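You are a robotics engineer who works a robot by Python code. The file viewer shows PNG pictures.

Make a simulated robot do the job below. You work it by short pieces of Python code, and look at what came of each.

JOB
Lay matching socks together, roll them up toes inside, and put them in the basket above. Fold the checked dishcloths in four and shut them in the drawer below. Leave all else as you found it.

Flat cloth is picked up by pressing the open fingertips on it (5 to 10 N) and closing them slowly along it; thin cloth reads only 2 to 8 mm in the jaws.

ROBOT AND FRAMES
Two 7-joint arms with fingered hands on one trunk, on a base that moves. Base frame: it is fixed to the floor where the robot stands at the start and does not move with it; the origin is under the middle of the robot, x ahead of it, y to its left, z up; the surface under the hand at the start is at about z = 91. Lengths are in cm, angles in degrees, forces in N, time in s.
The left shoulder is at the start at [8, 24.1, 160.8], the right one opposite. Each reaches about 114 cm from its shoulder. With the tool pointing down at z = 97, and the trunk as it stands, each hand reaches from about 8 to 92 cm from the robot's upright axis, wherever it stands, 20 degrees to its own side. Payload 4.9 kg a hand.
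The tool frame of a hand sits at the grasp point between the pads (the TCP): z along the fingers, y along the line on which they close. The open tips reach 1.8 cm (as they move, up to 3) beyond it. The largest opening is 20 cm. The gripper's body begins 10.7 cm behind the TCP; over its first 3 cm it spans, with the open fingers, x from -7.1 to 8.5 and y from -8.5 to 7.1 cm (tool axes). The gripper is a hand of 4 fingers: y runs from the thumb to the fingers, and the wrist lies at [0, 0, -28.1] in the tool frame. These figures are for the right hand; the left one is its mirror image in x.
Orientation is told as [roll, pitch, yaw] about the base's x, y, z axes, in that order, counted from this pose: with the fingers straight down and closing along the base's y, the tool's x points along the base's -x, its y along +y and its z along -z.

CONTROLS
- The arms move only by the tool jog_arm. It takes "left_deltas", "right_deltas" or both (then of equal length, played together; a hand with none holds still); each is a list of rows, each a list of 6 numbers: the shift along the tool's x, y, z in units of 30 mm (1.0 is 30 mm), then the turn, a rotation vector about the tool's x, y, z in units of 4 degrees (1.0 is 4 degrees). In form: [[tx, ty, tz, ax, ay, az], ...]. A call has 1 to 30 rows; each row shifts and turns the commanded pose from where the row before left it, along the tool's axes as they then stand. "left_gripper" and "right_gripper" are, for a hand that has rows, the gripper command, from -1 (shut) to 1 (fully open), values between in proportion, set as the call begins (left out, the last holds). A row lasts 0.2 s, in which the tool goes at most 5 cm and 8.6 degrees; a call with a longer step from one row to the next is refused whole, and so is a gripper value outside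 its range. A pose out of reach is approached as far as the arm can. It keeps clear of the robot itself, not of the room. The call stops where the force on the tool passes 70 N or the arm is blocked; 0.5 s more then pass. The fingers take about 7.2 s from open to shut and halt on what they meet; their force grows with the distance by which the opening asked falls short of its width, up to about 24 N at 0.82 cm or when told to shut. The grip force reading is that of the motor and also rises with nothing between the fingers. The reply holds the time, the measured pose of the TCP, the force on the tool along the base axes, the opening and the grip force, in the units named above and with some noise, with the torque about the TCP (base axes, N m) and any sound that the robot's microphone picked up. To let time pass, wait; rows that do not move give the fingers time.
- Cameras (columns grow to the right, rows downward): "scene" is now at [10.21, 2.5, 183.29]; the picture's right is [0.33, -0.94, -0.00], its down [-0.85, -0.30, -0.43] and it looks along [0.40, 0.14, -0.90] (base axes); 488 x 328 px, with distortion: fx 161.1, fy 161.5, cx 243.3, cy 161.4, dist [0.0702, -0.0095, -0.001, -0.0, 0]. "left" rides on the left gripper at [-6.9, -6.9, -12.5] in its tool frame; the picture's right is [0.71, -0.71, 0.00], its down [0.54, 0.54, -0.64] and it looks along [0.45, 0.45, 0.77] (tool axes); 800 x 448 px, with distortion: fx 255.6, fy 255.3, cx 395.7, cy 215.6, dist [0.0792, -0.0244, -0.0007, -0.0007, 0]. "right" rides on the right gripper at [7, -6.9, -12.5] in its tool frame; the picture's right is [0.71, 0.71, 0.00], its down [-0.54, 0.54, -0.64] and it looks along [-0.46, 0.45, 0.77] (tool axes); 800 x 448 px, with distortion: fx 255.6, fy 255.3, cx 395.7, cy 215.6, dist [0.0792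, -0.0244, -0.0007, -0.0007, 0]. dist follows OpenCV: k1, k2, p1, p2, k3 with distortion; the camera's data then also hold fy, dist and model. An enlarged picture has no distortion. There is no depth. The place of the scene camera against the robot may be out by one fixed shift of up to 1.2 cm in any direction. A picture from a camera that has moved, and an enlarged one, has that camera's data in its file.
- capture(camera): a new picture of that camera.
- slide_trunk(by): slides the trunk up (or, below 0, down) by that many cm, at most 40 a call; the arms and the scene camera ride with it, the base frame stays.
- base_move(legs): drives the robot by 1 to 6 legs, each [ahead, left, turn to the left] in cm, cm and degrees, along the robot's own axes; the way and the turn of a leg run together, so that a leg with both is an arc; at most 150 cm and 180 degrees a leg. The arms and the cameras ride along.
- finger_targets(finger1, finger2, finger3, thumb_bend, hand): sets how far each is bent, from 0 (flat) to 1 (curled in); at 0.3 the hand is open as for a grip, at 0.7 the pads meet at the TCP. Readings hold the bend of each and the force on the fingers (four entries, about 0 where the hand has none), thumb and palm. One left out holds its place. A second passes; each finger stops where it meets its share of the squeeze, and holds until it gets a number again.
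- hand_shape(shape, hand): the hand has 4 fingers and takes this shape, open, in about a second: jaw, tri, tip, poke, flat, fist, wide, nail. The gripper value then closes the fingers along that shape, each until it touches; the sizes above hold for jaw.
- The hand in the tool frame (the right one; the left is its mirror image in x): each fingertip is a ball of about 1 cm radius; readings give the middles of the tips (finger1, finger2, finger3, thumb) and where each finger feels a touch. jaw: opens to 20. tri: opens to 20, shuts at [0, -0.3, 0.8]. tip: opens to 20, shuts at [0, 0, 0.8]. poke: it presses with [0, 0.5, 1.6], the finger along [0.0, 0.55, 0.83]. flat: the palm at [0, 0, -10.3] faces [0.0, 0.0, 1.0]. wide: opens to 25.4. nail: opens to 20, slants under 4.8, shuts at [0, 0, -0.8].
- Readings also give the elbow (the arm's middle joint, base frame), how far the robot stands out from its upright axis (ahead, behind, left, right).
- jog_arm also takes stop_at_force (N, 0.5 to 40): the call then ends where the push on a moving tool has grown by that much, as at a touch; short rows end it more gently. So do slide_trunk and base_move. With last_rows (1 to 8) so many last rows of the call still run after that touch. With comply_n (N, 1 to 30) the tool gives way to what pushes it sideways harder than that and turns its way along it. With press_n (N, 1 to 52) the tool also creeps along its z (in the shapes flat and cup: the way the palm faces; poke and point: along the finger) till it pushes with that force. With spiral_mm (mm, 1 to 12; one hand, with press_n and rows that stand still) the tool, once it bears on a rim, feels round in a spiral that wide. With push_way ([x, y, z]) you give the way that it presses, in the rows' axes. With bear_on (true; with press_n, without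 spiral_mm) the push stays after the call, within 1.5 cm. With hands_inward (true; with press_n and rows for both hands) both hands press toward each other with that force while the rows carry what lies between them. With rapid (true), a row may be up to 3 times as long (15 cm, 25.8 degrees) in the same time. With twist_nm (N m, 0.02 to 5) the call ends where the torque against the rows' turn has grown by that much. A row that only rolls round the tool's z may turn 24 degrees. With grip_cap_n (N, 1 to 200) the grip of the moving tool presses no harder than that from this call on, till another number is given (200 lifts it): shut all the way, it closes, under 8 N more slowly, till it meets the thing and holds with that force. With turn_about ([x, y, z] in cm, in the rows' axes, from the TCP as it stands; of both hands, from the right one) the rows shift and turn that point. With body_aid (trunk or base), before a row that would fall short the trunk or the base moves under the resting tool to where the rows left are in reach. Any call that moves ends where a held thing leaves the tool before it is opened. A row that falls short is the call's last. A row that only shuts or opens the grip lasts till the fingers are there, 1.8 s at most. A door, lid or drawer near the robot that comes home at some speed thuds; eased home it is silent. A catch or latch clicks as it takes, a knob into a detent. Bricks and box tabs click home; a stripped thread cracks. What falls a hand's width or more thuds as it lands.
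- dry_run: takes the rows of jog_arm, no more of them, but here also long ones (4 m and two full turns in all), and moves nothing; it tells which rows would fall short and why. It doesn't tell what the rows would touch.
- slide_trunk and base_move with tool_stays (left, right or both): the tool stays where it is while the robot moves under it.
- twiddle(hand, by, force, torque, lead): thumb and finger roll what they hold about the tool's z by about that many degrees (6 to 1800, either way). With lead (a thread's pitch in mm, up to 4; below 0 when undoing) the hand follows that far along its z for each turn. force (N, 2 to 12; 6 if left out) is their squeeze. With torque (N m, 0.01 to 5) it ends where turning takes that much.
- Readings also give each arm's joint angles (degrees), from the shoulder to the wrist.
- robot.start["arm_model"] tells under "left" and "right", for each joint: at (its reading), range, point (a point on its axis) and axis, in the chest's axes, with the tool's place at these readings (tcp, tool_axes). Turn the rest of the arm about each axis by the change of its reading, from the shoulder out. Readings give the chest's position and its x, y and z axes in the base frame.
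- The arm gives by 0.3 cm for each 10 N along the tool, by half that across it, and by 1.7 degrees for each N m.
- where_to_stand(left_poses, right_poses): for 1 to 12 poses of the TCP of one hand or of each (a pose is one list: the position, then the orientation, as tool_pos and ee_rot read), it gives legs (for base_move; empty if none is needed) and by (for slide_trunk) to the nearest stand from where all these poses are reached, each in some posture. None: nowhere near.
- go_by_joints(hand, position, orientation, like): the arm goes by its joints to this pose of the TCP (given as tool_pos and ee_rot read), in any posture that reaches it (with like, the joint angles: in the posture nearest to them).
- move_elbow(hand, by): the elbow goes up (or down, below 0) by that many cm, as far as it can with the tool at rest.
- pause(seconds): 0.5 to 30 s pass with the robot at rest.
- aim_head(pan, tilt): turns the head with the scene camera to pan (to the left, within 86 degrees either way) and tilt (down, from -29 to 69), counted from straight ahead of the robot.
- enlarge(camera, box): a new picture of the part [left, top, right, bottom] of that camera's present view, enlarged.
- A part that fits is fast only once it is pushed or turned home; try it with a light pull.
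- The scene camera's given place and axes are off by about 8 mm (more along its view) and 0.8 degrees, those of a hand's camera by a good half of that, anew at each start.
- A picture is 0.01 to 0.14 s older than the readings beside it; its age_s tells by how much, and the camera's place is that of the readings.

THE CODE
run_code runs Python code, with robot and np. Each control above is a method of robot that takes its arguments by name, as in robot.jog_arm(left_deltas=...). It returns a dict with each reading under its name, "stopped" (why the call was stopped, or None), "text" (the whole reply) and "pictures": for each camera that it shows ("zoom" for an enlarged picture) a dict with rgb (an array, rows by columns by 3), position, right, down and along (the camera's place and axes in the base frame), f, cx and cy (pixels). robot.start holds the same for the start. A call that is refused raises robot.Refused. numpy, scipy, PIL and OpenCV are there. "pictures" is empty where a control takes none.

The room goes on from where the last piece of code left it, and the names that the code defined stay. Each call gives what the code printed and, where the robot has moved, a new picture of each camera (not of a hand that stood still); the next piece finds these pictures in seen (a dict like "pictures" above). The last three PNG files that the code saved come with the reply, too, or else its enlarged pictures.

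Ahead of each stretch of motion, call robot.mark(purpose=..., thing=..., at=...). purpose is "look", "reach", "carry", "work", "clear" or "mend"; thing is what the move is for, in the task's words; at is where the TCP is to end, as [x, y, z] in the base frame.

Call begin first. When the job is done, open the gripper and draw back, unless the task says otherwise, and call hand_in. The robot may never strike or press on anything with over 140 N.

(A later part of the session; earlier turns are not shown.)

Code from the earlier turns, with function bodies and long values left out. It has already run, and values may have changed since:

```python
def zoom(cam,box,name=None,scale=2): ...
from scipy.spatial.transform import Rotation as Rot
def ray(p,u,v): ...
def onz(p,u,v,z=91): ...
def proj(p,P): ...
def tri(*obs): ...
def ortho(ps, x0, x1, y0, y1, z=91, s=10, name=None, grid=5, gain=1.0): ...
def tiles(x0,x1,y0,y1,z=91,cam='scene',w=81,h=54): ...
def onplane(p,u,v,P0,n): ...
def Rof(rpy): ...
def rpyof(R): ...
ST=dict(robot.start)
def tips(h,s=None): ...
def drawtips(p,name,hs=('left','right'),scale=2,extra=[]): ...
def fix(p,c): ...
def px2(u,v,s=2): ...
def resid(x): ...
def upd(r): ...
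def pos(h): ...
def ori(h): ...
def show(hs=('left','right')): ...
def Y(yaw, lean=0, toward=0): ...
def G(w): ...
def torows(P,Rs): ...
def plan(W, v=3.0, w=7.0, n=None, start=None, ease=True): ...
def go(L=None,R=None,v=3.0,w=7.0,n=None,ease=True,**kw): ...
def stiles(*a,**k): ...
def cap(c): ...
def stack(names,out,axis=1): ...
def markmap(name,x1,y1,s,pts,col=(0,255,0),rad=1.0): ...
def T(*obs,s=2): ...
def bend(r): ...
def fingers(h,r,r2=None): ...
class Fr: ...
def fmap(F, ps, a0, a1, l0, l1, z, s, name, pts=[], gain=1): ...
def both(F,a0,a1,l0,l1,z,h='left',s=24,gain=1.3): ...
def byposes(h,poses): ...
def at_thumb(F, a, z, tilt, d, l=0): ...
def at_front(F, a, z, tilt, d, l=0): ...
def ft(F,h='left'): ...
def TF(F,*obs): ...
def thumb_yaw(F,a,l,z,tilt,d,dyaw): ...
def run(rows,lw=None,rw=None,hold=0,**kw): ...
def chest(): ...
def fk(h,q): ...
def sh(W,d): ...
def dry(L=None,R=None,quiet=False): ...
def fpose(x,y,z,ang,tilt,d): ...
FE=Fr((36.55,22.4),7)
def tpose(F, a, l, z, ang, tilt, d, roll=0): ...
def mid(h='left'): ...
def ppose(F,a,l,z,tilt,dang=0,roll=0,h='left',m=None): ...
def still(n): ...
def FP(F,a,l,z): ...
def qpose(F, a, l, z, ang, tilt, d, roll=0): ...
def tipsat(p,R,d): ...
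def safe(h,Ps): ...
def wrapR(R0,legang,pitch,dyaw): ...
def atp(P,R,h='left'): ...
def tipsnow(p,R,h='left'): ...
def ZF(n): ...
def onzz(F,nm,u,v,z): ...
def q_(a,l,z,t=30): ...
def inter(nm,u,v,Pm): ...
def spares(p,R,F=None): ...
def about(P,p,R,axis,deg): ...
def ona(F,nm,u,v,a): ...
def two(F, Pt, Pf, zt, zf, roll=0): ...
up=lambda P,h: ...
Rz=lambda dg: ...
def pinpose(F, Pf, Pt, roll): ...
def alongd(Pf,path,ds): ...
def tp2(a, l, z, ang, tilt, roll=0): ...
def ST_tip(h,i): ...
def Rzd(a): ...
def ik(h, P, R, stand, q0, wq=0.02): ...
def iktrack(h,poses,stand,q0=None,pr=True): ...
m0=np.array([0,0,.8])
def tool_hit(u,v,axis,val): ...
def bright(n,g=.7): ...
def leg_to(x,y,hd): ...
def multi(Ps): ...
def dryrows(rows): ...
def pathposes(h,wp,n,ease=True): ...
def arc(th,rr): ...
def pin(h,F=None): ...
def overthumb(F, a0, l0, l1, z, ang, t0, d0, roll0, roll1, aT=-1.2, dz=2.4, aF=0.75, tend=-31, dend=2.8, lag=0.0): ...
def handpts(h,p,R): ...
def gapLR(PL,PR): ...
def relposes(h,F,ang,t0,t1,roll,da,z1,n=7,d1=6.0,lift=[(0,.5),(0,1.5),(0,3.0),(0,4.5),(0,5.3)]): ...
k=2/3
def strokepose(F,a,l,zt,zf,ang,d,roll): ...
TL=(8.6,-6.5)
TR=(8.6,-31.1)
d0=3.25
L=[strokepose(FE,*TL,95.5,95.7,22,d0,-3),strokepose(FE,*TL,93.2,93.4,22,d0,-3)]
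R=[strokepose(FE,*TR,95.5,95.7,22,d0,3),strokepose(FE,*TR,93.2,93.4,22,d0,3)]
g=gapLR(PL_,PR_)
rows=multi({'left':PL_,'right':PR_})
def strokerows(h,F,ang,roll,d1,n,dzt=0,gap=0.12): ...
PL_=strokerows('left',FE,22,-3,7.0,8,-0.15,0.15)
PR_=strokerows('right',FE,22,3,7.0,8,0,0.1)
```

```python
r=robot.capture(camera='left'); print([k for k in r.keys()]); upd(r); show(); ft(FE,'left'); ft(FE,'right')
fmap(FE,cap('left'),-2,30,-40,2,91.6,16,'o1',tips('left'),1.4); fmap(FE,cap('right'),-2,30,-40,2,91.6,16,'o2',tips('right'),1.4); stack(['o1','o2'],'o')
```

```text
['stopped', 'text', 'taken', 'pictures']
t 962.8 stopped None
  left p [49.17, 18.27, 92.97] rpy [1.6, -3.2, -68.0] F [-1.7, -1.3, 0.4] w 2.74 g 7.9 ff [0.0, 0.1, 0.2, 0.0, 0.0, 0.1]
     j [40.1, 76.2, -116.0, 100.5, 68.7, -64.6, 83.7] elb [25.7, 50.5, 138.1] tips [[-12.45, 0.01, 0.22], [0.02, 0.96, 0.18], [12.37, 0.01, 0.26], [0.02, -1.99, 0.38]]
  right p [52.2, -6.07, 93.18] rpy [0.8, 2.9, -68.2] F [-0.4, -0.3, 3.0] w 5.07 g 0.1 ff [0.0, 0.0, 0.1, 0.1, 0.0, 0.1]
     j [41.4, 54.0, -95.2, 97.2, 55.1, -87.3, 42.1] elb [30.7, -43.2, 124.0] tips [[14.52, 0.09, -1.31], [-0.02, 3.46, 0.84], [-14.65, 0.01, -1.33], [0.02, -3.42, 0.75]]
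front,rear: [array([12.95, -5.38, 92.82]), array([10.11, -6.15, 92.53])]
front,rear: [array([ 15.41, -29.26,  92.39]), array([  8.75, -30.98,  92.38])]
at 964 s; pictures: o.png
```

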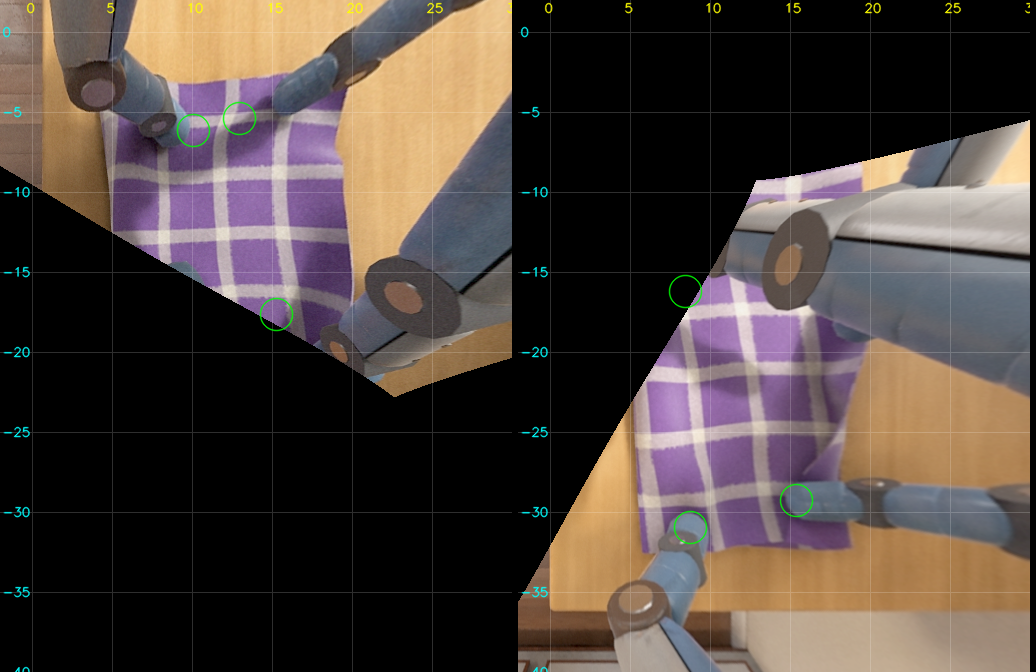

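```python
PR_=strokerows('right',FE,22,3,13.2,12,0,0.08)
for z in (0.4,1.3,2.6,3.8,4.5): PR_.append((PR_[11][0]+[0,0,z],PR_[11][1]))
p0,R0_=pos('left'),ori('left')
WL=ppose(FE,-3,14,104,-20,8,0,'left',m0)
PL_=pathposes('left',[(p0+[0,0,3.5],R0_),WL],17)
print(gapLR(PL_,PR_))
rows=multi({'left':PL_,'right':PR_})
robot.mark(purpose='mend',thing='purple checked dishcloth: smooth out the turned-back rim',at=[round(float(x),1) for x in PR_[-1][0]])
r=run(rows,rw=11.3)
show(); ft(FE,'left'); ft(FE,'right')
zoom('scene',[244,118,304,158],'a',2); bright('a',.75)
both(FE,-2,30,-40,2,91.5,'right',16,1.4)
```

```text
[3.3, 3.2, 2.8, 2.5, 1.8, 1.3, 1.4, 2.3, 3.8, 5.7, 7.9, 10.3, 12.5, 14.8, 16.6, 17.7, 18.0]
left rows 17 max step 3.3 cm 1.6 deg
right rows 17 max step 1.3 cm 0.3 deg
t 967.9 stopped None
  left p [31.65, 36.0, 104.76] rpy [19.8, -0.2, -75.2] F [-1.2, -1.5, 0.6] w 5.02 g 0.1 ff [0.1, 0.0, 0.1, 0.0, 0.1, 0.0]
     j [74.6, 92.8, -126.9, 141.7, 39.1, -64.0, 90.3] elb [3.6, 65.6, 150.2] tips [[-14.6, 0.01, -1.29], [0.09, 3.53, 0.88], [14.59, -0.01, -1.29], [0.03, -3.58, 0.88]]
  right p [55.19, -4.82, 97.64] rpy [0.4, 3.1, -68.2] F [0.0, 0.1, -0.1] w 11.29 g 0.0 ff [0.1, 0.1, 0.0, 0.0, 0.0, 0.0]
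     j [37.3, 57.8, -90.4, 94.7, 59.7, -89.7, 41.6] elb [33.4, -41.8, 126.6] tips [[14.63, -0.1, -1.39], [0.02, 6.64, 0.84], [-14.41, 0.07, -1.08], [-0.03, -6.61, 0.76]]
front,rear: [array([  0.37,  14.68, 105.13]), array([ -6.25,  13.7 , 102.72])]
front,rear: [array([ 21.59, -27.53,  96.85]), array([  8.79, -30.96,  96.83])]
at 968 s; pictures: scene, right, left, a.png, o.png
```

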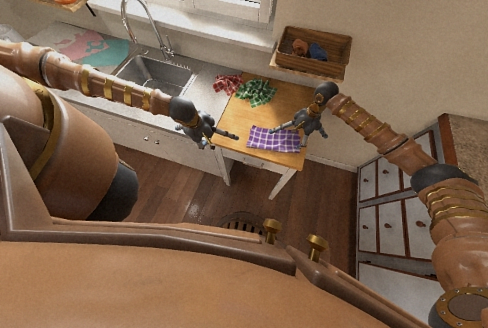

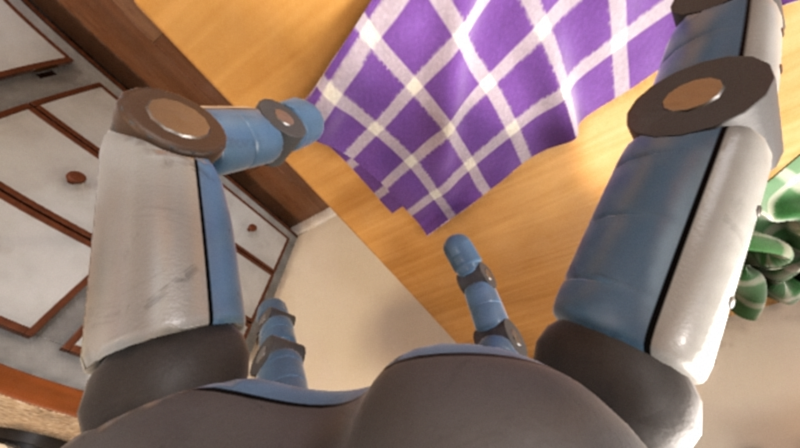

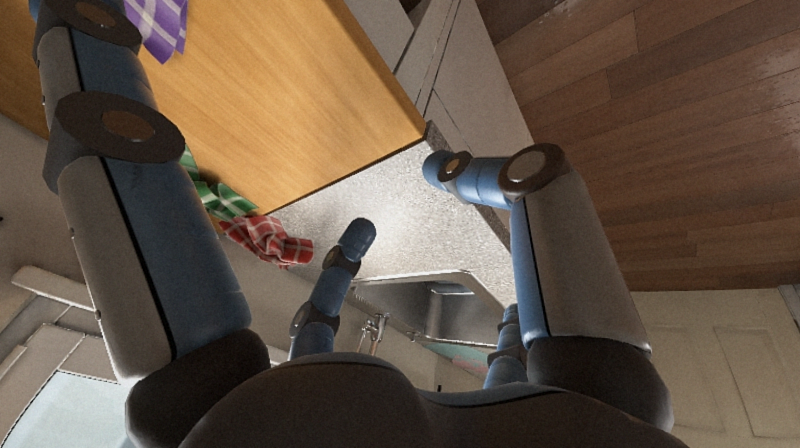

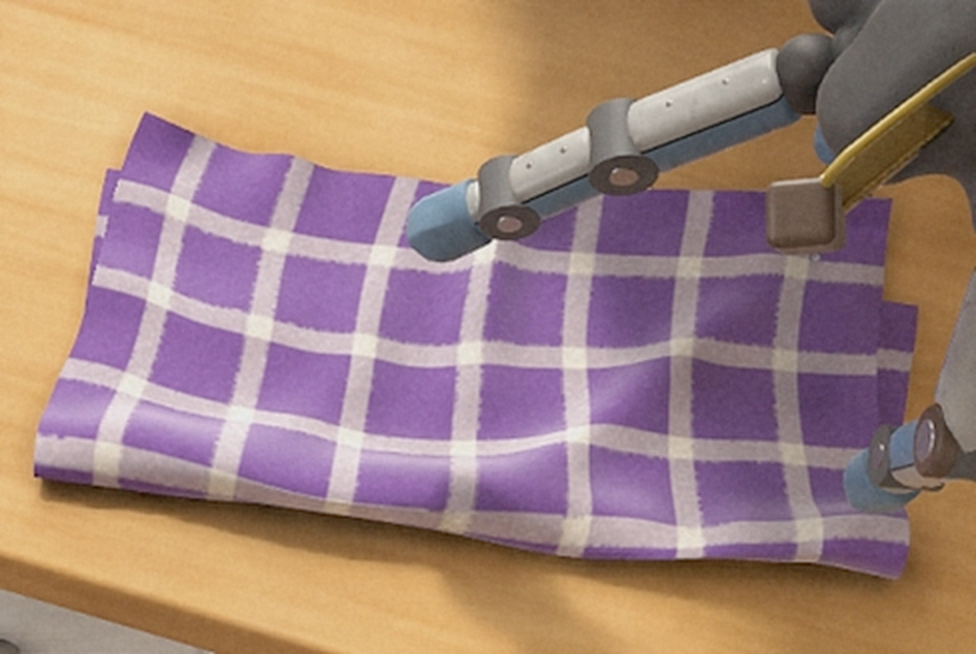

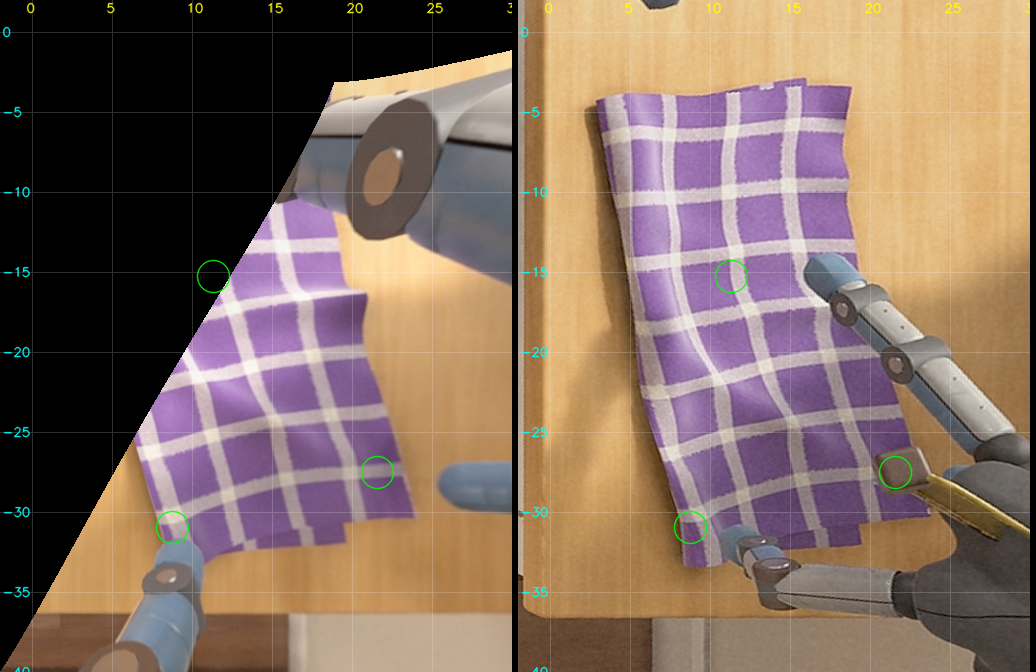

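```python
def pinP(zf,zt,roll=0):
    return pinpose(FE,(18.5,-31.65,zf),(12.6,-30.0,zt),roll)
P,d,x=pinP(93.3,93.45); print(d,x)
Pr=pathposes('right',[(P[0]+[0,0,2.2],P[1]),P],14)
rows=multi({'right':Pr})
if dryrows(rows):
    robot.mark(purpose='mend',thing='purple checked dishcloth: even up the two layers',at=[round(float(x),1) for x in P[0]])
    r=run(rows,rw=round(d-1.9,2))
show(['right']); ft(FE,'right')
zoom('right',[310,110,530,290],'c',2); bright('c',.7)
both(FE,4,28,-38,-18,91.45,'right',30,1.4)
```

```text
6.128213442758011 [-8.62  1.4 ]
right rows 14 max step 1.0 cm 3.2 deg
every row is in reach
t 971.1 stopped None
  right p [55.72, -6.23, 94.16] rpy [-1.6, -0.2, -98.3] F [0.5, -0.6, 2.1] w 4.24 g 0.2 ff [0.0, 0.1, 0.0, 0.0, 0.0, 0.0]
     j [36.2, 53.0, -87.8, 90.1, 54.2, -92.4, 67.4] elb [31.9, -40.2, 123.7] tips [[14.3, 0.07, -1.16], [-0.07, 3.12, 0.83], [-14.41, 0.07, -1.08], [0.02, -2.97, 0.85]]
front,rear: [array([ 18.5 , -31.64,  93.24]), array([ 12.66, -29.95,  93.39])]
at 971 s; pictures: scene, right, c.png, o.png
```

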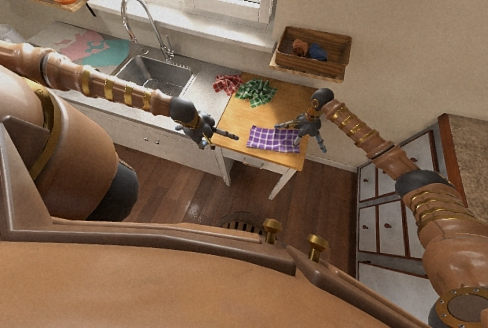

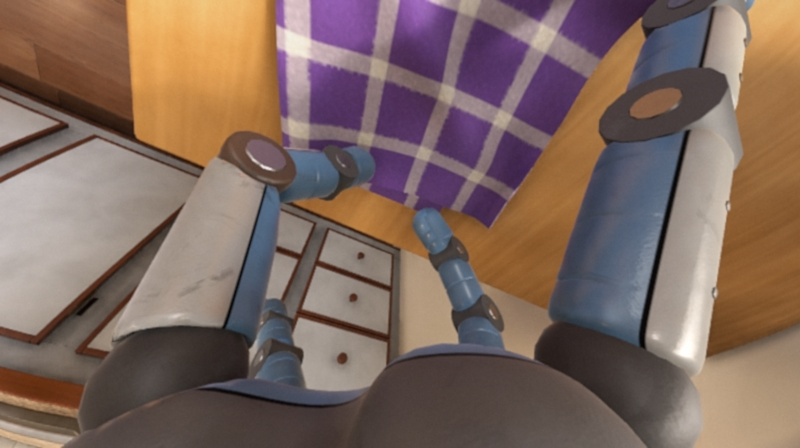

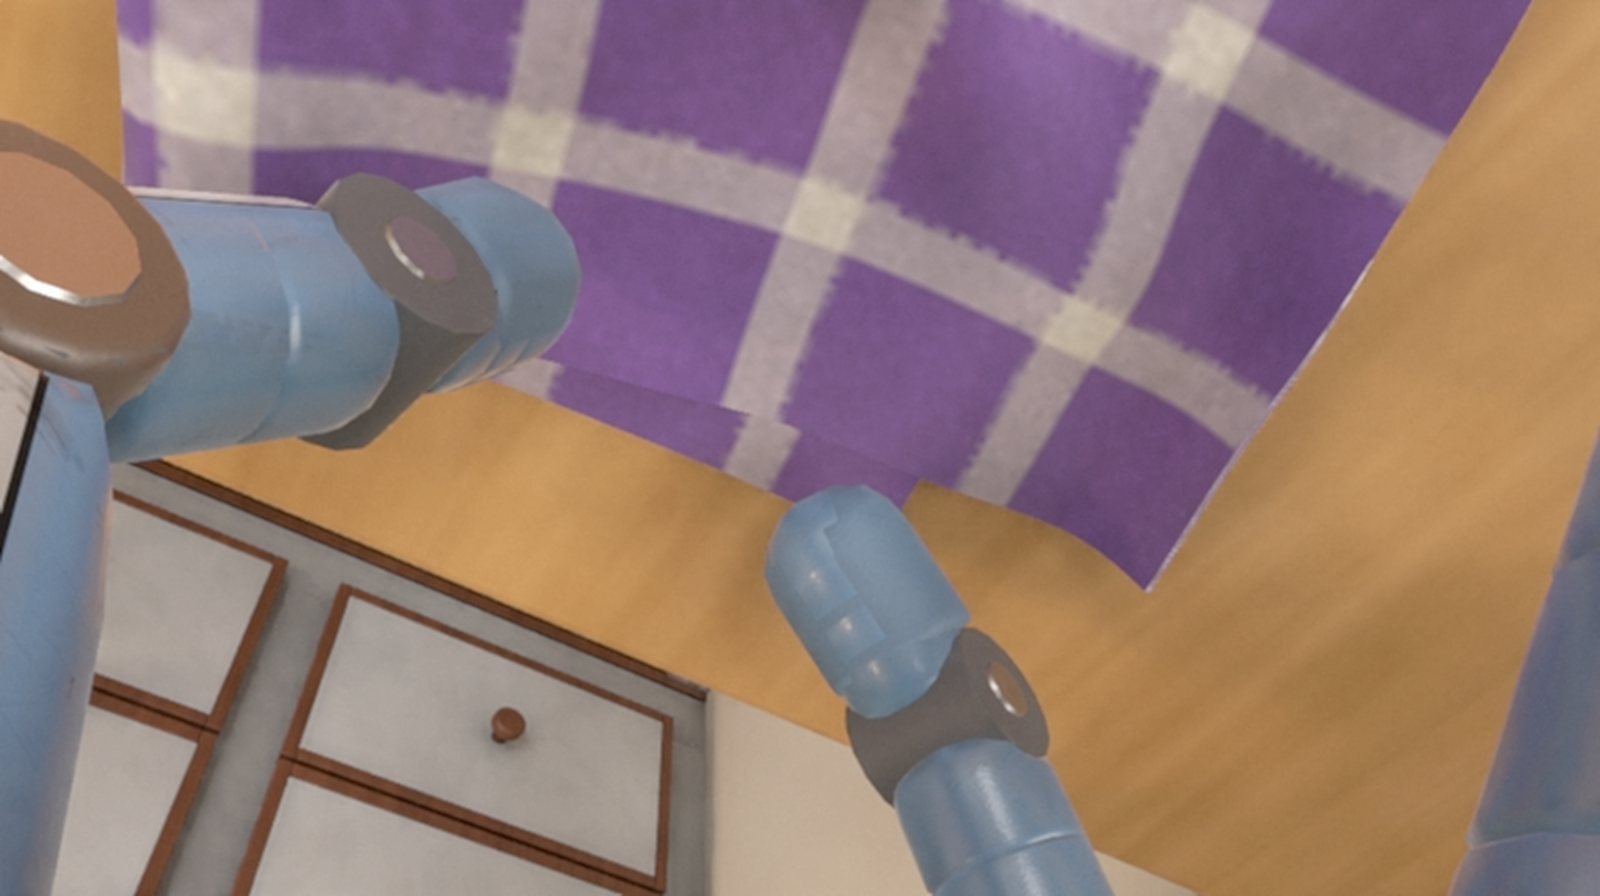

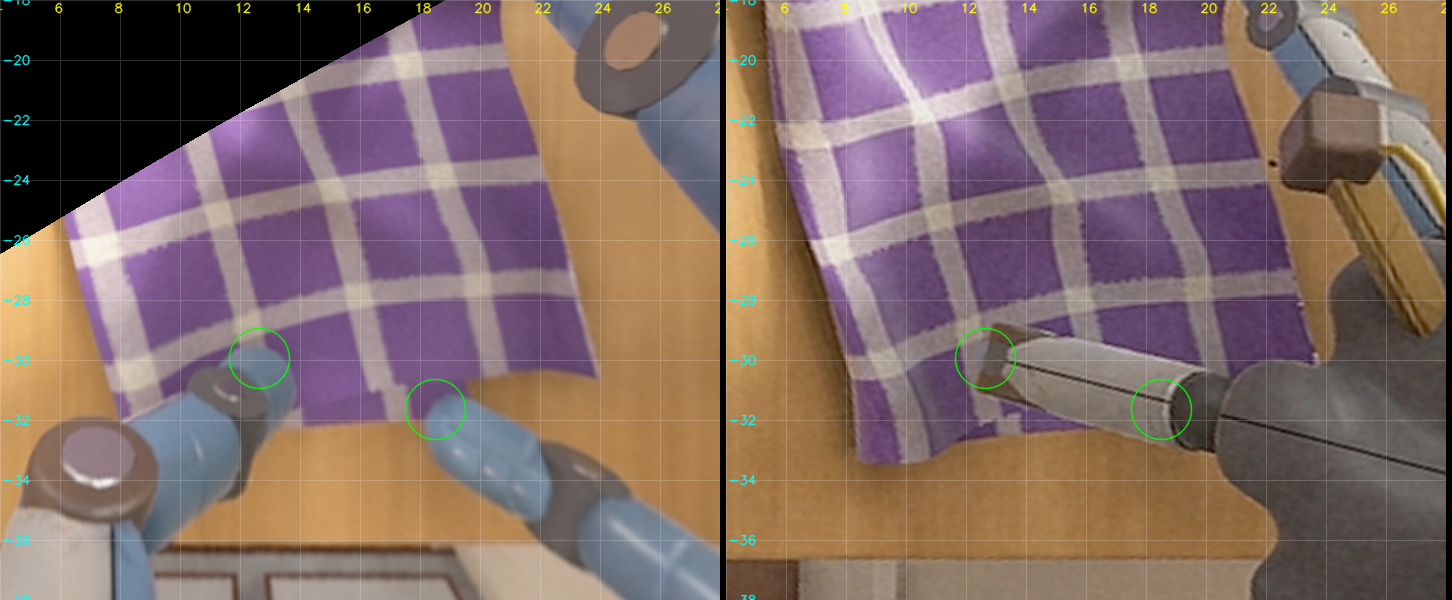

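```python
p0,R_=pos('right'),ori('right')
Pr=[pinpose(FE,(18.5,-31.6,z),(12.63,-29.93,z+.2),0)[0] for z in (92.8,92.4,92.15,92.05,92.05)]
r=run(multi({'right':Pr})); show(['right']); ft(FE,'right')
r=upd(robot.finger_targets(thumb_bend=0.465,hand='right')); ft(FE,'right')
r=upd(robot.pause(seconds=2.0)); show(['right']); ft(FE,'right')
both(FE,2,28,-38,-14,91.45,'right',26,1.4)
```

```text
right rows 5 max step 0.5 cm 0.7 deg
t 972.4 stopped None
  right p [55.85, -6.23, 93.08] rpy [-1.7, 0.2, -98.8] F [0.7, -1.3, 6.0] w 4.28 g 0.1 ff [0.1, 0.0, 0.1, 0.1, 0.1, 0.1]
     j [36.1, 52.2, -87.9, 88.9, 53.7, -91.3, 67.0] elb [31.6, -40.0, 123.2] tips [[14.3, 0.07, -1.16], [-0.06, 2.93, 0.79], [-14.57, 0.0, -1.36], [0.02, -2.97, 0.85]]
front,rear: [array([ 18.45, -31.61,  92.2 ]), array([ 12.79, -29.93,  92.32])]
front,rear: [array([ 18.45, -31.6 ,  92.22]), array([ 10.38, -29.25,  92.41])]
t 975.7 stopped None
  right p [55.85, -6.22, 93.1] rpy [-1.7, 0.2, -98.8] F [0.9, -1.2, 6.0] w 14.55 g 0.1 ff [0.0, 0.0, 0.0, 0.0, 0.0, 0.0]
     j [36.2, 52.2, -87.9, 88.9, 53.6, -91.3, 67.0] elb [31.6, -40.0, 123.2] tips [[14.28, -0.02, -1.09], [-0.06, 2.93, 0.79], [-14.57, 0.0, -1.36], [0.02, -6.99, 0.77]]
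front,rear: [array([ 18.45, -31.6 ,  92.22]), array([  8.93, -28.83,  92.54])]
at 976 s; pictures: scene, right, o.png
```

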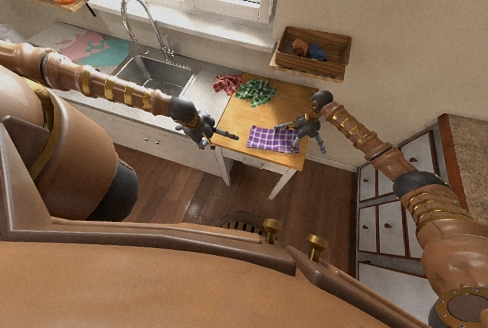

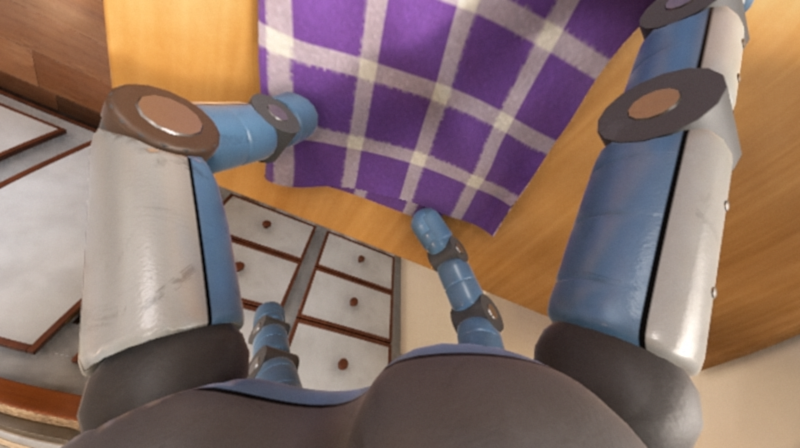

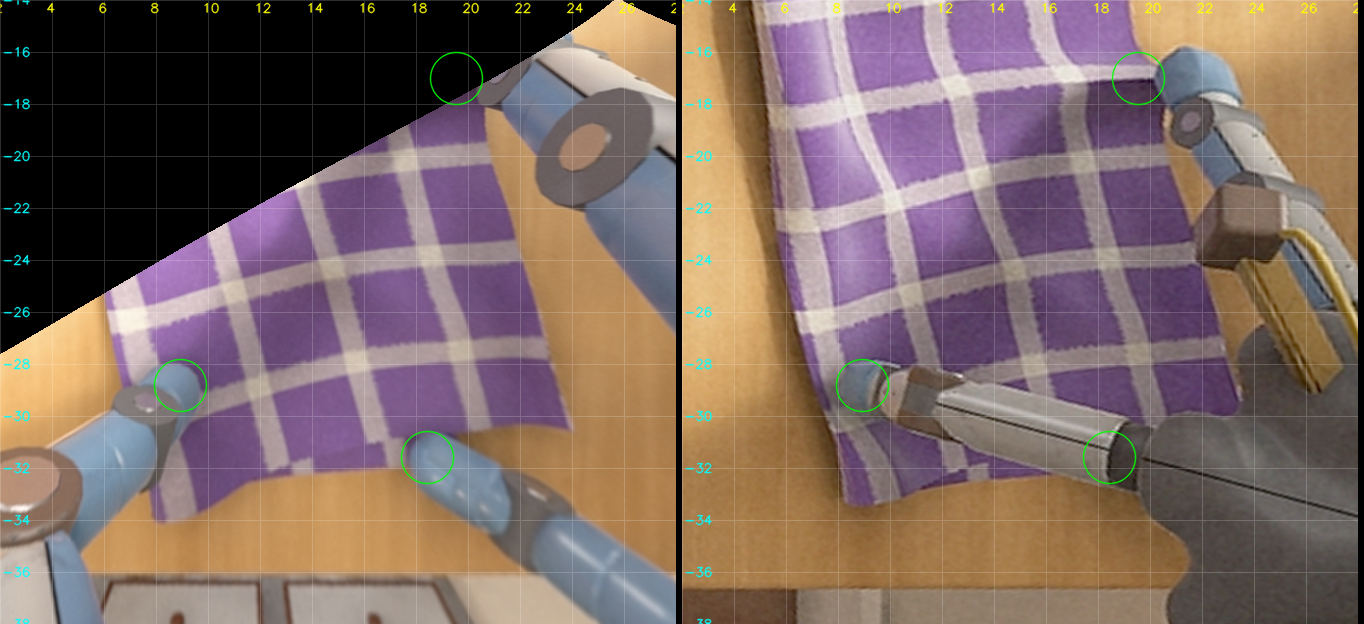

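```python
def rotabout(h,P,axis,deg,shift=(0,0,0)):
    Q=Rot.from_rotvec(np.array(axis)/np.linalg.norm(axis)*np.radians(deg)).as_matrix(); return (P+Q@(pos(h)-P)+np.array(shift),Q@ori(h))
Fp=tips('right')[1]; ax=ori('right')[:,0]
for s in (1,-1):
    P=rotabout('right',Fp,ax,s*2.3); zt=(P[0]+P[1]@np.array(ST['right_fingertips'][3]))[2]; print(s,zt)
    if zt<92.4: sg=s
Pr=[rotabout('right',Fp,ax,sg*a,(0,0,-0.08*a/2.3)) for a in (1.2,2.3,2.3)]
r=run(multi({'right':Pr})); show(['right']); ft(FE,'right')
r=upd(robot.finger_targets(thumb_bend=0.34,hand='right')); ft(FE,'right')
r=upd(robot.pause(seconds=1.0)); show(['right']); ft(FE,'right')
both(FE,2,28,-38,-14,91.45,'right',26,1.4)
```

```text
1 92.93543193194796
-1 92.13962008474283
right rows 3 max step 0.1 cm 1.2 deg
t 976.5 stopped None
  right p [55.73, -6.23, 93.02] rpy [0.5, 0.2, -98.8] F [1.3, -0.7, 8.5] w 14.55 g 0.1 ff [0.1, 0.0, 0.0, 0.0, 0.0, 0.1]
     j [37.0, 51.8, -88.9, 90.8, 51.3, -90.8, 68.1] elb [31.2, -40.4, 122.9] tips [[14.28, -0.02, -1.09], [-0.06, 2.93, 0.79], [-14.57, 0.0, -1.36], [0.02, -6.99, 0.77]]
front,rear: [array([ 18.36, -31.61,  92.26]), array([  8.83, -28.83,  92.19])]
front,rear: [array([ 18.41, -31.63,  92.23]), array([  7.32, -28.43,  92.06])]
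t 978.9 stopped None
  right p [55.78, -6.25, 92.99] rpy [0.4, 0.2, -98.8] F [2.0, -1.0, 7.8] w 15.66 g 0.0 ff [0.0, 0.0, 0.0, 0.0, 0.0, 0.0]
     j [37.0, 51.8, -88.9, 90.7, 51.4, -90.8, 68.1] elb [31.2, -40.4, 122.9] tips [[14.28, -0.02, -1.09], [-0.02, 2.93, 0.78], [-14.57, 0.0, -1.36], [0.0, -9.19, 0.8]]
front,rear: [array([ 18.41, -31.6 ,  92.23]), array([  6.76, -28.28,  92.13])]
at 979 s; pictures: scene, right, o.png
```

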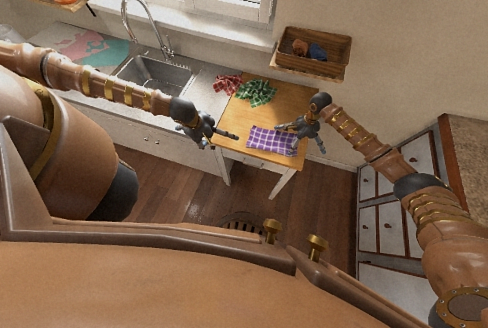

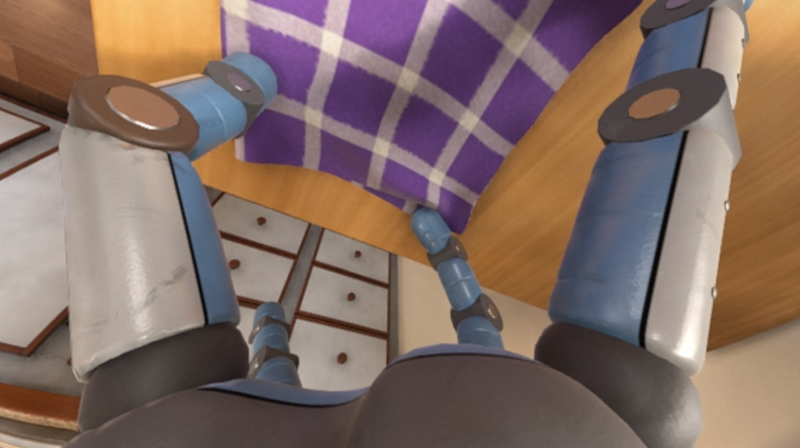

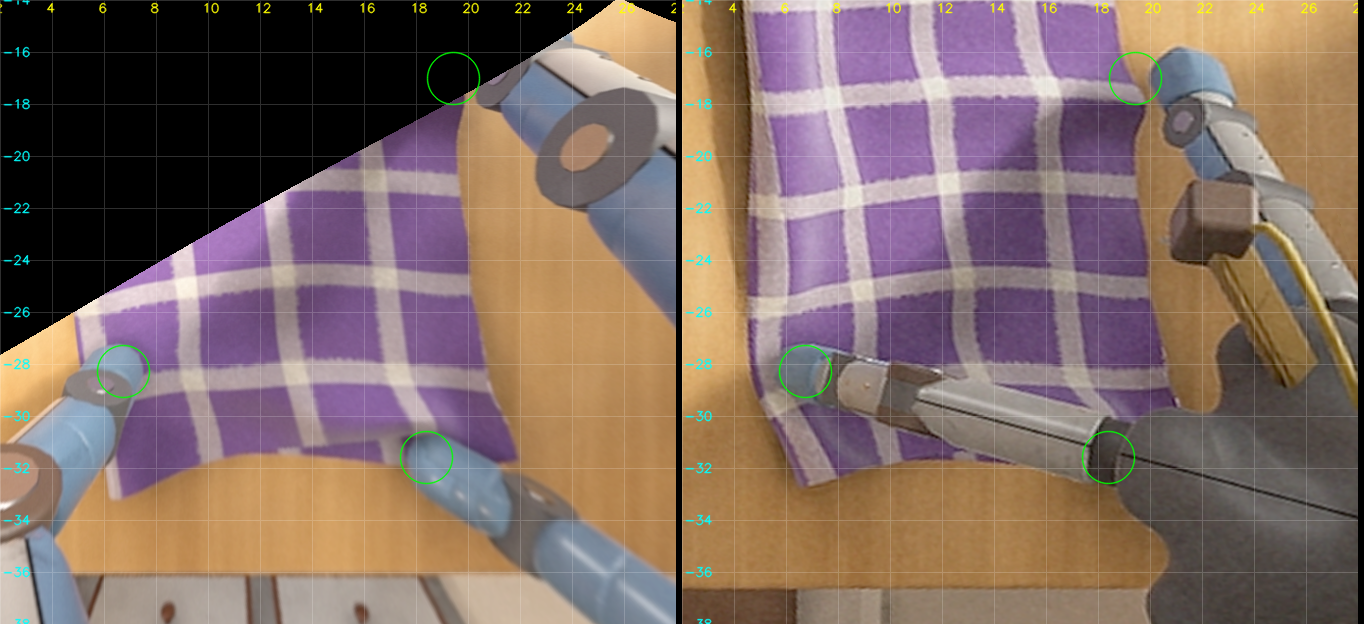

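```python
FR=Fr(tuple((FE.O+FE.v*(-36.6))[:2]),97)
print(FR.of(FE.O+FE.u*13+FE.v*(-28.3)+[0,0,92]))
bx=ST['robot x, y, heading']; print(bx,[k for k in ST if 'chest' in k or 'stand' in k])
for k in ST:
    if 'chest' in k or 'stand' in k: print(k,ST[k])
```

```text
[  8.3 -13.   92. ]
[-11.96, -3.17, 6.5] ['stands out', 'chest position', 'chest axes']
stands out [75.0, 30.0, 75.0, 51.0]
chest position [-11.32, -2.73, 150.48]
chest axes [[0.9937, 0.1122, -0.0036], [-0.1122, 0.9937, -0.0012], [0.0035, 0.0016, 1.0]]
at 979 s; pictures: none, as the robot has not moved
```

```python
stand=(-11.96,-3.17,6.5,150.48)
poses=[qpose(FR,8.3,-13,92.25,97,-14,9.9),qpose(FR,0.75,-13,92.25,97,-43,2.8),ppose(FR,6,-13,100,-20,0,0,'right',m0),ppose(FR,13,-13,104,0,0,0,'right',m0)]+[ppose(FR,25,-13,93.4,t,0,0,'right',m0) for t in (10,20,30,40)]
iktrack('right',poses,stand)
print([spares(*P) for P in poses[:2]])
for t in (20,30): dry(R=poses[:4]+[ppose(FR,25,-13,93.4,t,0,0,'right',m0)])
```

```text
[  49.   58. -102.   95.   66.  -72.  -41.] 0.01 [ 30. -48. 126.]
[ 64.  45. -93.  85.  87. -70. -75.] 0.01 [ 20. -51. 119.]
[ 50.  58. -94. 102.  71. -78. -40.] 0.01 [ 30. -49. 127.]
[ 29.  74. -98.  99.  73. -85. -19.] 0.0 [ 40. -39. 137.]
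[   5.   70. -102.   76.   70.  -84.  -15.] 0.0 [ 41. -21. 134.]
[  -4.   73. -106.   67.   74.  -88.  -14.] 0.0 [ 40. -15. 136.]
[ -12.   74. -111.   57.   78.  -93.  -16.] 0.01 [ 38.  -9. 137.]
[ -22.   72. -115.   42.   81.  -98.  -21.] 0.01 [ 34.  -3. 135.]
[[array([ 27.6, -33.6,  93.1]), array([ -1.6, -33.6,  93.1])], [array([ 27.6, -38.3,  92.8]), array([ -1.6, -38.3,  92.8])]]
every row is in reach
every row is in reach
at 979 s; pictures: scene
```

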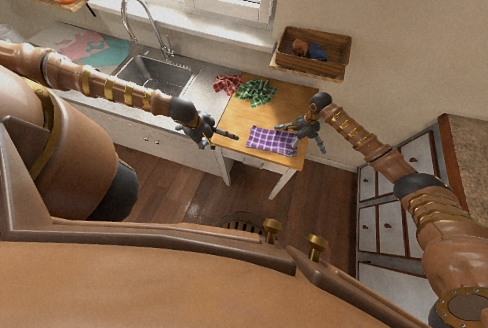

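```python
p0,R_=pos('right'),ori('right')
Pa=qpose(FR,8.3,-13,96.5,92,-12,9.9); Pb=qpose(FR,8.3,-13,93.6,97,-14,9.9)
rows=plan({'right':[(p0+[0,0,3],R_),Pa,Pb]},v=2,w=7.5); print(len(rows['right']))
print([round(min(float((p+R@np.array([0,s*5,.8]))[2]) for s in(-1,1)),1) for p,R in zip(*plan.poses['right'])])
if dryrows(rows):
    robot.mark(purpose='reach',thing='purple checked dishcloth, end of the strip',at=[round(float(x),1) for x in Pb[0]])
    r=run(rows,rw=8.0)
show(['right']); ft(FR,'right')
both(FE,-2,30,-42,2,91.4,'right',17,1.4)
```

```text
21
[92.2, 92.4, 93.3, 94.7, 95.2, 95.1, 95.1, 95.1, 95.0, 95.0, 94.9, 94.8, 94.8, 94.7, 94.6, 94.6, 94.5, 94.4, 93.9, 92.4, 91.5, 91.2]
every row is in reach
t 983.6 stopped None
  right p [53.45, -9.07, 93.03] rpy [13.8, 0.0, 6.5] F [1.0, -0.3, 3.1] w 7.98 g 0.0 ff [0.0, 0.0, 0.1, 0.0, 0.0, 0.1]
     j [48.3, 62.9, -104.1, 96.7, 69.5, -69.5, -38.1] elb [30.8, -49.3, 129.2] tips [[13.93, -0.06, -0.73], [-0.06, 5.04, 0.75], [-14.58, -0.04, -1.17], [-0.03, -5.02, 0.81]]
front,rear: [array([  8.38, -13.04,  93.5 ]), array([ -1.38, -12.93,  91.05])]
at 984 s; pictures: scene, right, o.png
```

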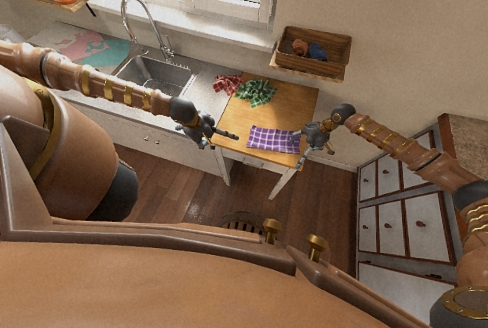

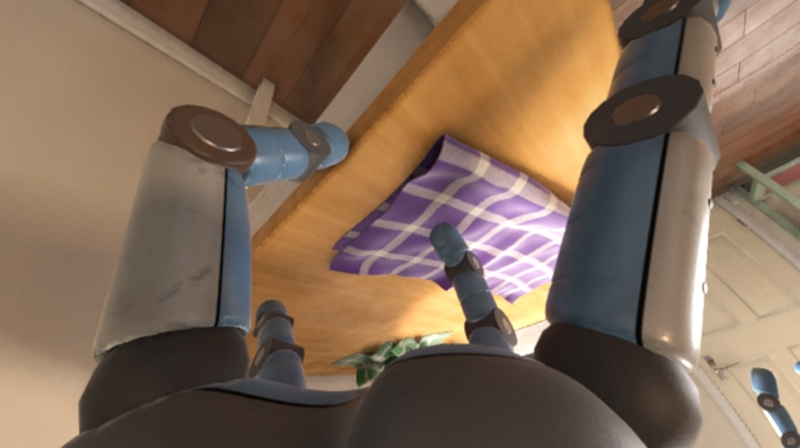

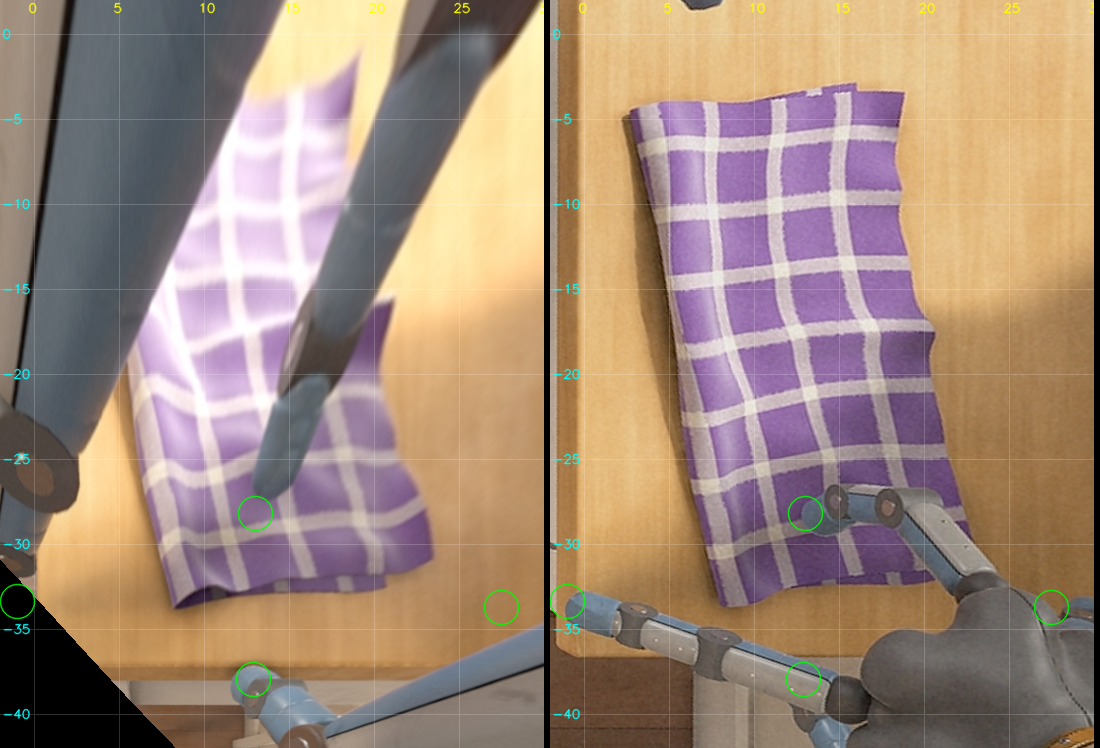

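```python
Pr=[qpose(FR,8.2,l,z,97,-14,10.05) for l,z in [(-13.6,93.3),(-14.3,92.9),(-14.5,92.45),(-14.5,92.15),(-14.5,92.05),(-14.5,92.05)]]
r=run(multi({'right':Pr})); show(['right']); ft(FR,'right')
zf=FR.of(tips('right')[1])[2]
if not r['bad']:
    Pr=overthumb(FR,8.2,-14.5,-13.5,zf,97,-14,10.05,0,0,aT=-1.4,aF=0.65)
    robot.mark(purpose='reach',thing='purple checked dishcloth: pinch the end of the strip',at=[round(float(x),1) for x in Pr[-1][0]])
    r=run(multi({'right':Pr}),rw=0.9,grip_cap_n=20)
show(['right']); ft(FR,'right')
zoom('right',[290,80,510,280],'c',2); bright('c',.7)
zoom('scene',[244,118,314,168],'a',2); bright('a',.75)
```

```text
right rows 6 max step 0.8 cm 0.5 deg
t 985.1 stopped None
  right p [55.05, -9.03, 91.79] rpy [14.4, -0.2, 7.5] F [0.4, -2.0, 8.5] w 8.07 g 0.1 ff [0.1, 0.0, 0.0, 0.1, 0.0, 0.0]
     j [46.8, 62.6, -103.8, 92.6, 70.9, -67.7, -42.0] elb [31.3, -48.4, 129.0] tips [[14.47, 0.02, -1.15], [0.03, 4.85, 0.83], [-14.58, -0.04, -1.17], [-0.03, -5.02, 0.81]]
front,rear: [array([  8.05, -14.46,  92.19]), array([ -1.51, -14.61,  89.76])]
7.79 -14.6 9.49 thumb [ -1.4  -14.45  89.79] [array([ 29. , -33.9,  93. ]), array([ -0.2, -33.9,  93. ])]
7.21 -15.6 8.94 thumb [ -1.4  -14.37  89.79] [array([ 29. , -34.3,  93. ]), array([ -0.2, -34.3,  93. ])]
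6.63 -16.6 8.38 thumb [ -1.4  -14.29  89.79] [array([ 28.9, -34.6,  93. ]), array([ -0.3, -34.6,  93. ])]
6.05 -17.9 7.83 thumb [ -1.4  -14.22  89.79] [array([ 28.8, -34.9,  93. ]), array([ -0.4, -34.9,  93. ])]
5.46 -19.3 7.27 thumb [ -1.4  -14.14  89.79] [array([ 28.7, -35.3,  93. ]), array([ -0.5, -35.3,  93. ])]
4.87 -20.9 6.71 thumb [ -1.4  -14.06  89.79] [array([ 28.7, -35.6,  93. ]), array([ -0.5, -35.6,  93. ])]
4.27 -22.9 6.16 thumb [ -1.4  -13.98  89.79] [array([ 28.6, -36. ,  92.9]), array([ -0.6, -36. ,  92.9])]
3.66 -25.4 5.6 thumb [ -1.4  -13.9   89.79] [array([ 28.5, -36.4,  92.9]), array([ -0.7, -36.4,  92.9])]
3.04 -28.4 5.05 thumb [ -1.4  -13.82  89.79] [array([ 28.4, -36.8,  92.8]), array([ -0.8, -36.8,  92.8])]
2.39 -32.3 4.49 thumb [ -1.4  -13.73  89.79] [array([ 28.3, -37.2,  92.8]), array([ -0.9, -37.2,  92.8])]
1.72 -37.6 3.93 thumb [ -1.4  -13.64  89.79] [array([ 28.2, -37.7,  92.7]), array([ -1. , -37.7,  92.7])]
1.07 -43 3.38 thumb [ -1.4  -13.56  89.89] [array([ 28.2, -38.2,  92.6]), array([ -1. , -38.2,  92.6])]
0.66 -43 2.82 thumb [ -1.4  -13.5   90.27] [array([ 28.1, -38.4,  92.8]), array([ -1.1, -38.4,  92.8])]
0.65 -43 2.8 thumb [ -1.4  -13.5   90.28] [array([ 28.1, -38.4,  92.8]), array([ -1.1, -38.4,  92.8])]
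0.65 -42 2.8 thumb [ -1.43 -13.5   90.32] [array([ 28.1, -38.4,  92.8]), array([ -1.1, -38.4,  92.8])]
0.65 -38 2.8 thumb [ -1.56 -13.5   90.47] [array([ 28.1, -38.3,  93. ]), array([ -1.1, -38.3,  93. ])]
0.65 -34 2.8 thumb [ -1.67 -13.5   90.63] [array([ 28.1, -38.3,  93.2]), array([ -1.1, -38.3,  93.2])]
0.65 -31 2.8 thumb [ -1.75 -13.5   90.75] [array([ 28.1, -38.2,  93.3]), array([ -1.1, -38.2,  93.3])]
0.65 -31 2.8 thumb [ -1.75 -13.5   90.75] [array([ 28.1, -38.2,  93.3]), array([ -1.1, -38.2,  93.3])]
right rows 19 max step 0.4 cm 5.4 deg
t 989.4 stopped None
  right p [54.5, -13.36, 92.02] rpy [30.6, 0.1, 6.6] F [0.7, -1.5, 1.2] w 1.46 g 17.6 ff [0.6, 0.0, 0.1, 0.0, 0.0, 0.0]
     j [59.3, 57.3, -102.0, 90.6, 83.5, -63.1, -61.1] elb [24.5, -53.2, 125.6] tips [[12.05, 0.11, 0.4], [-0.09, 1.12, 0.44], [-12.29, -0.07, 0.32], [0.06, -0.88, 0.38]]
front,rear: [array([  0.11, -13.56,  92.21]), array([ -1.64, -13.39,  91.25])]
at 989 s; pictures: scene, right, c.png, a.png
```

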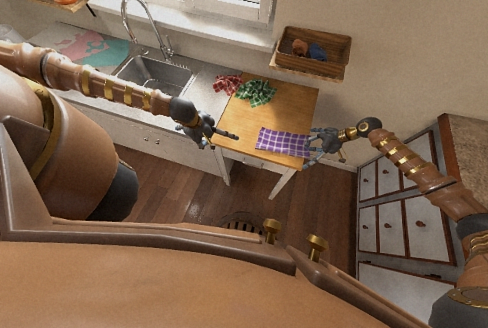

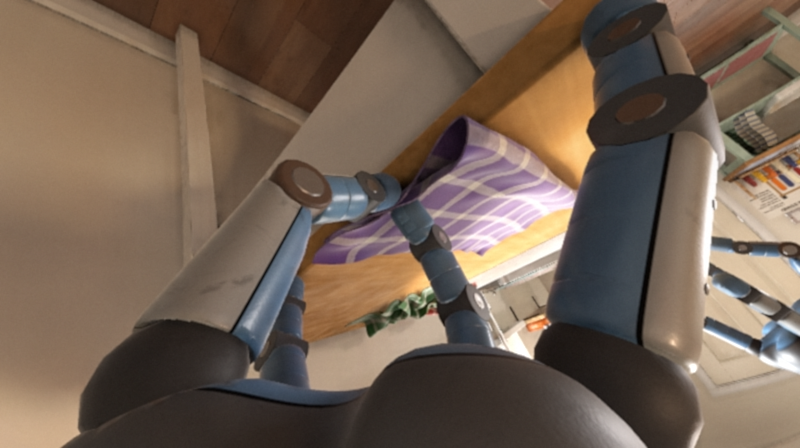

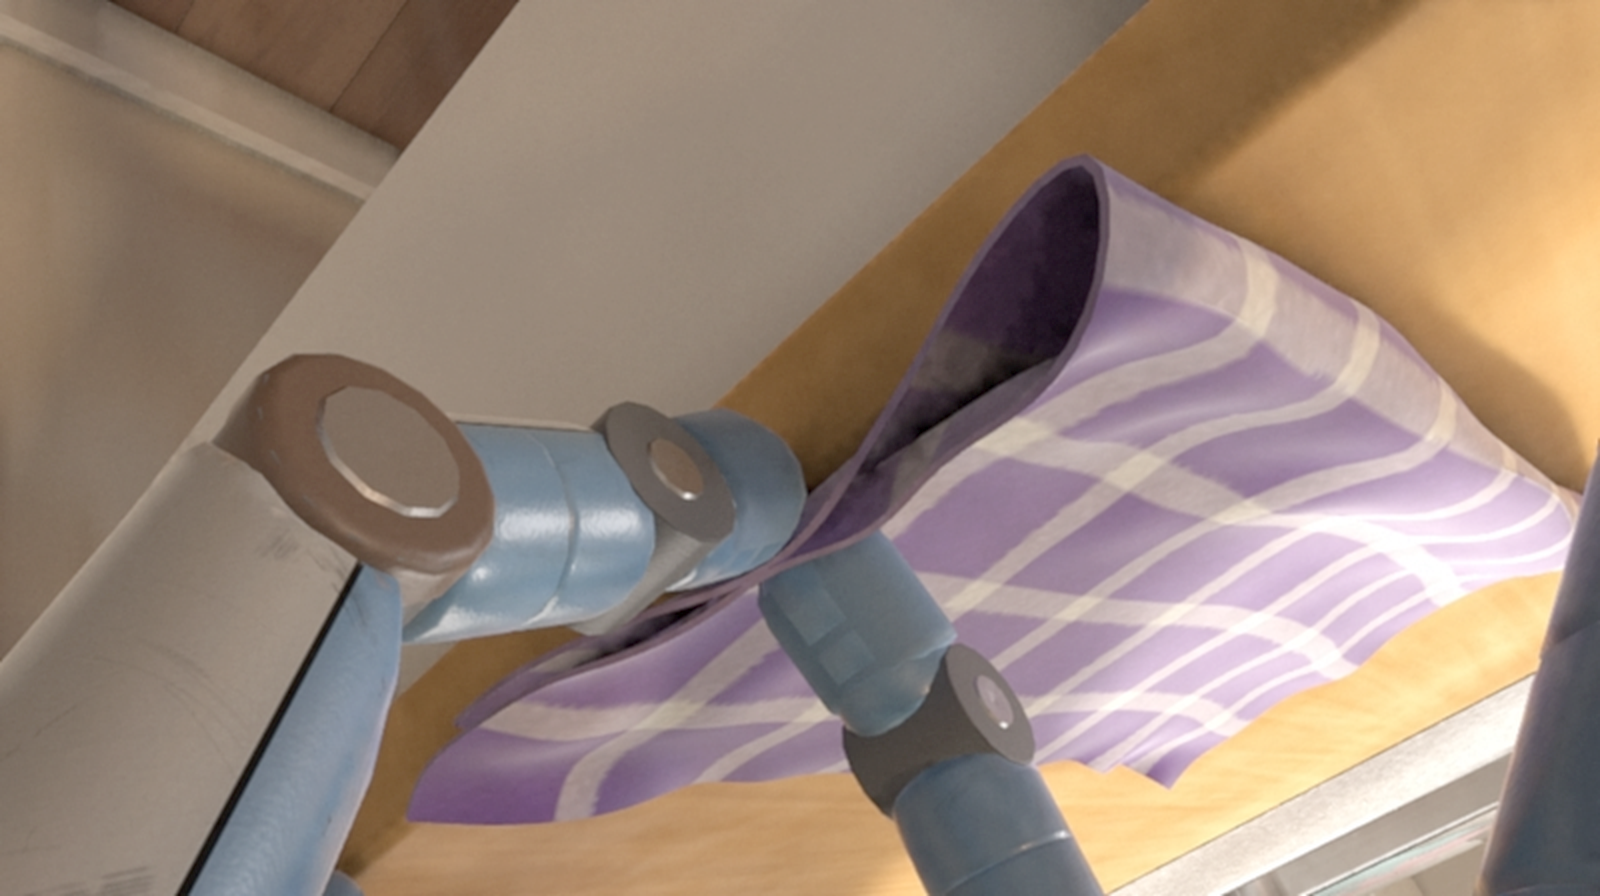

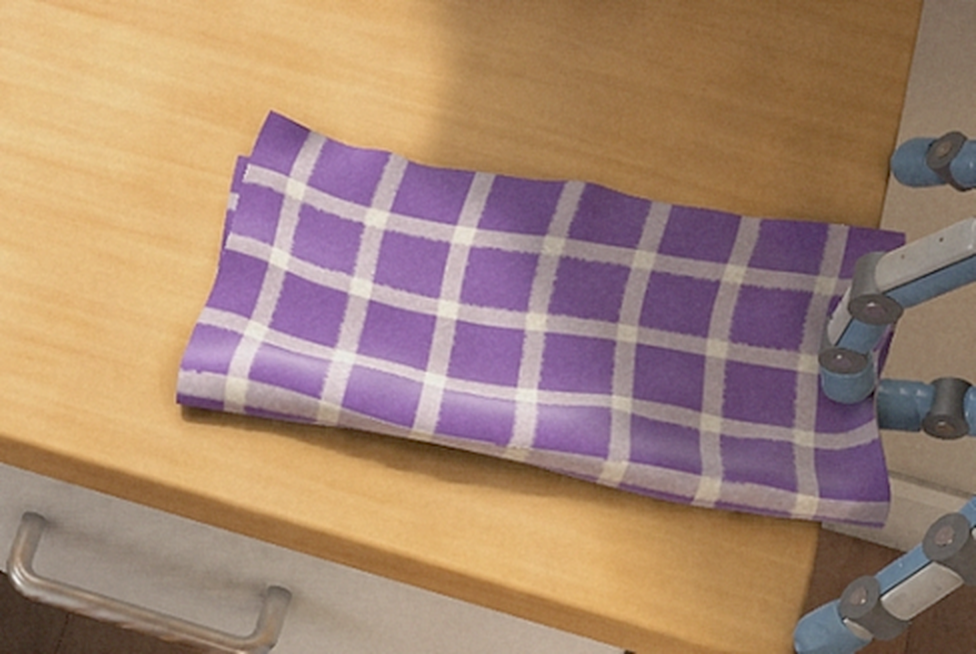

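```python
C=np.array([FE.O+a*FE.u+l*FE.v for a in(0,26) for l in (-42,-4)])
fmap(FE,stiles(C[:,0].min(),C[:,0].max(),C[:,1].min(),C[:,1].max()),0,26,-42,-4,91.5,24,'map',tips('right'),1.4); print(pin('right'))
```

```text
[ 13.47 -37.37  91.73]
at 989 s; pictures: map.png
```

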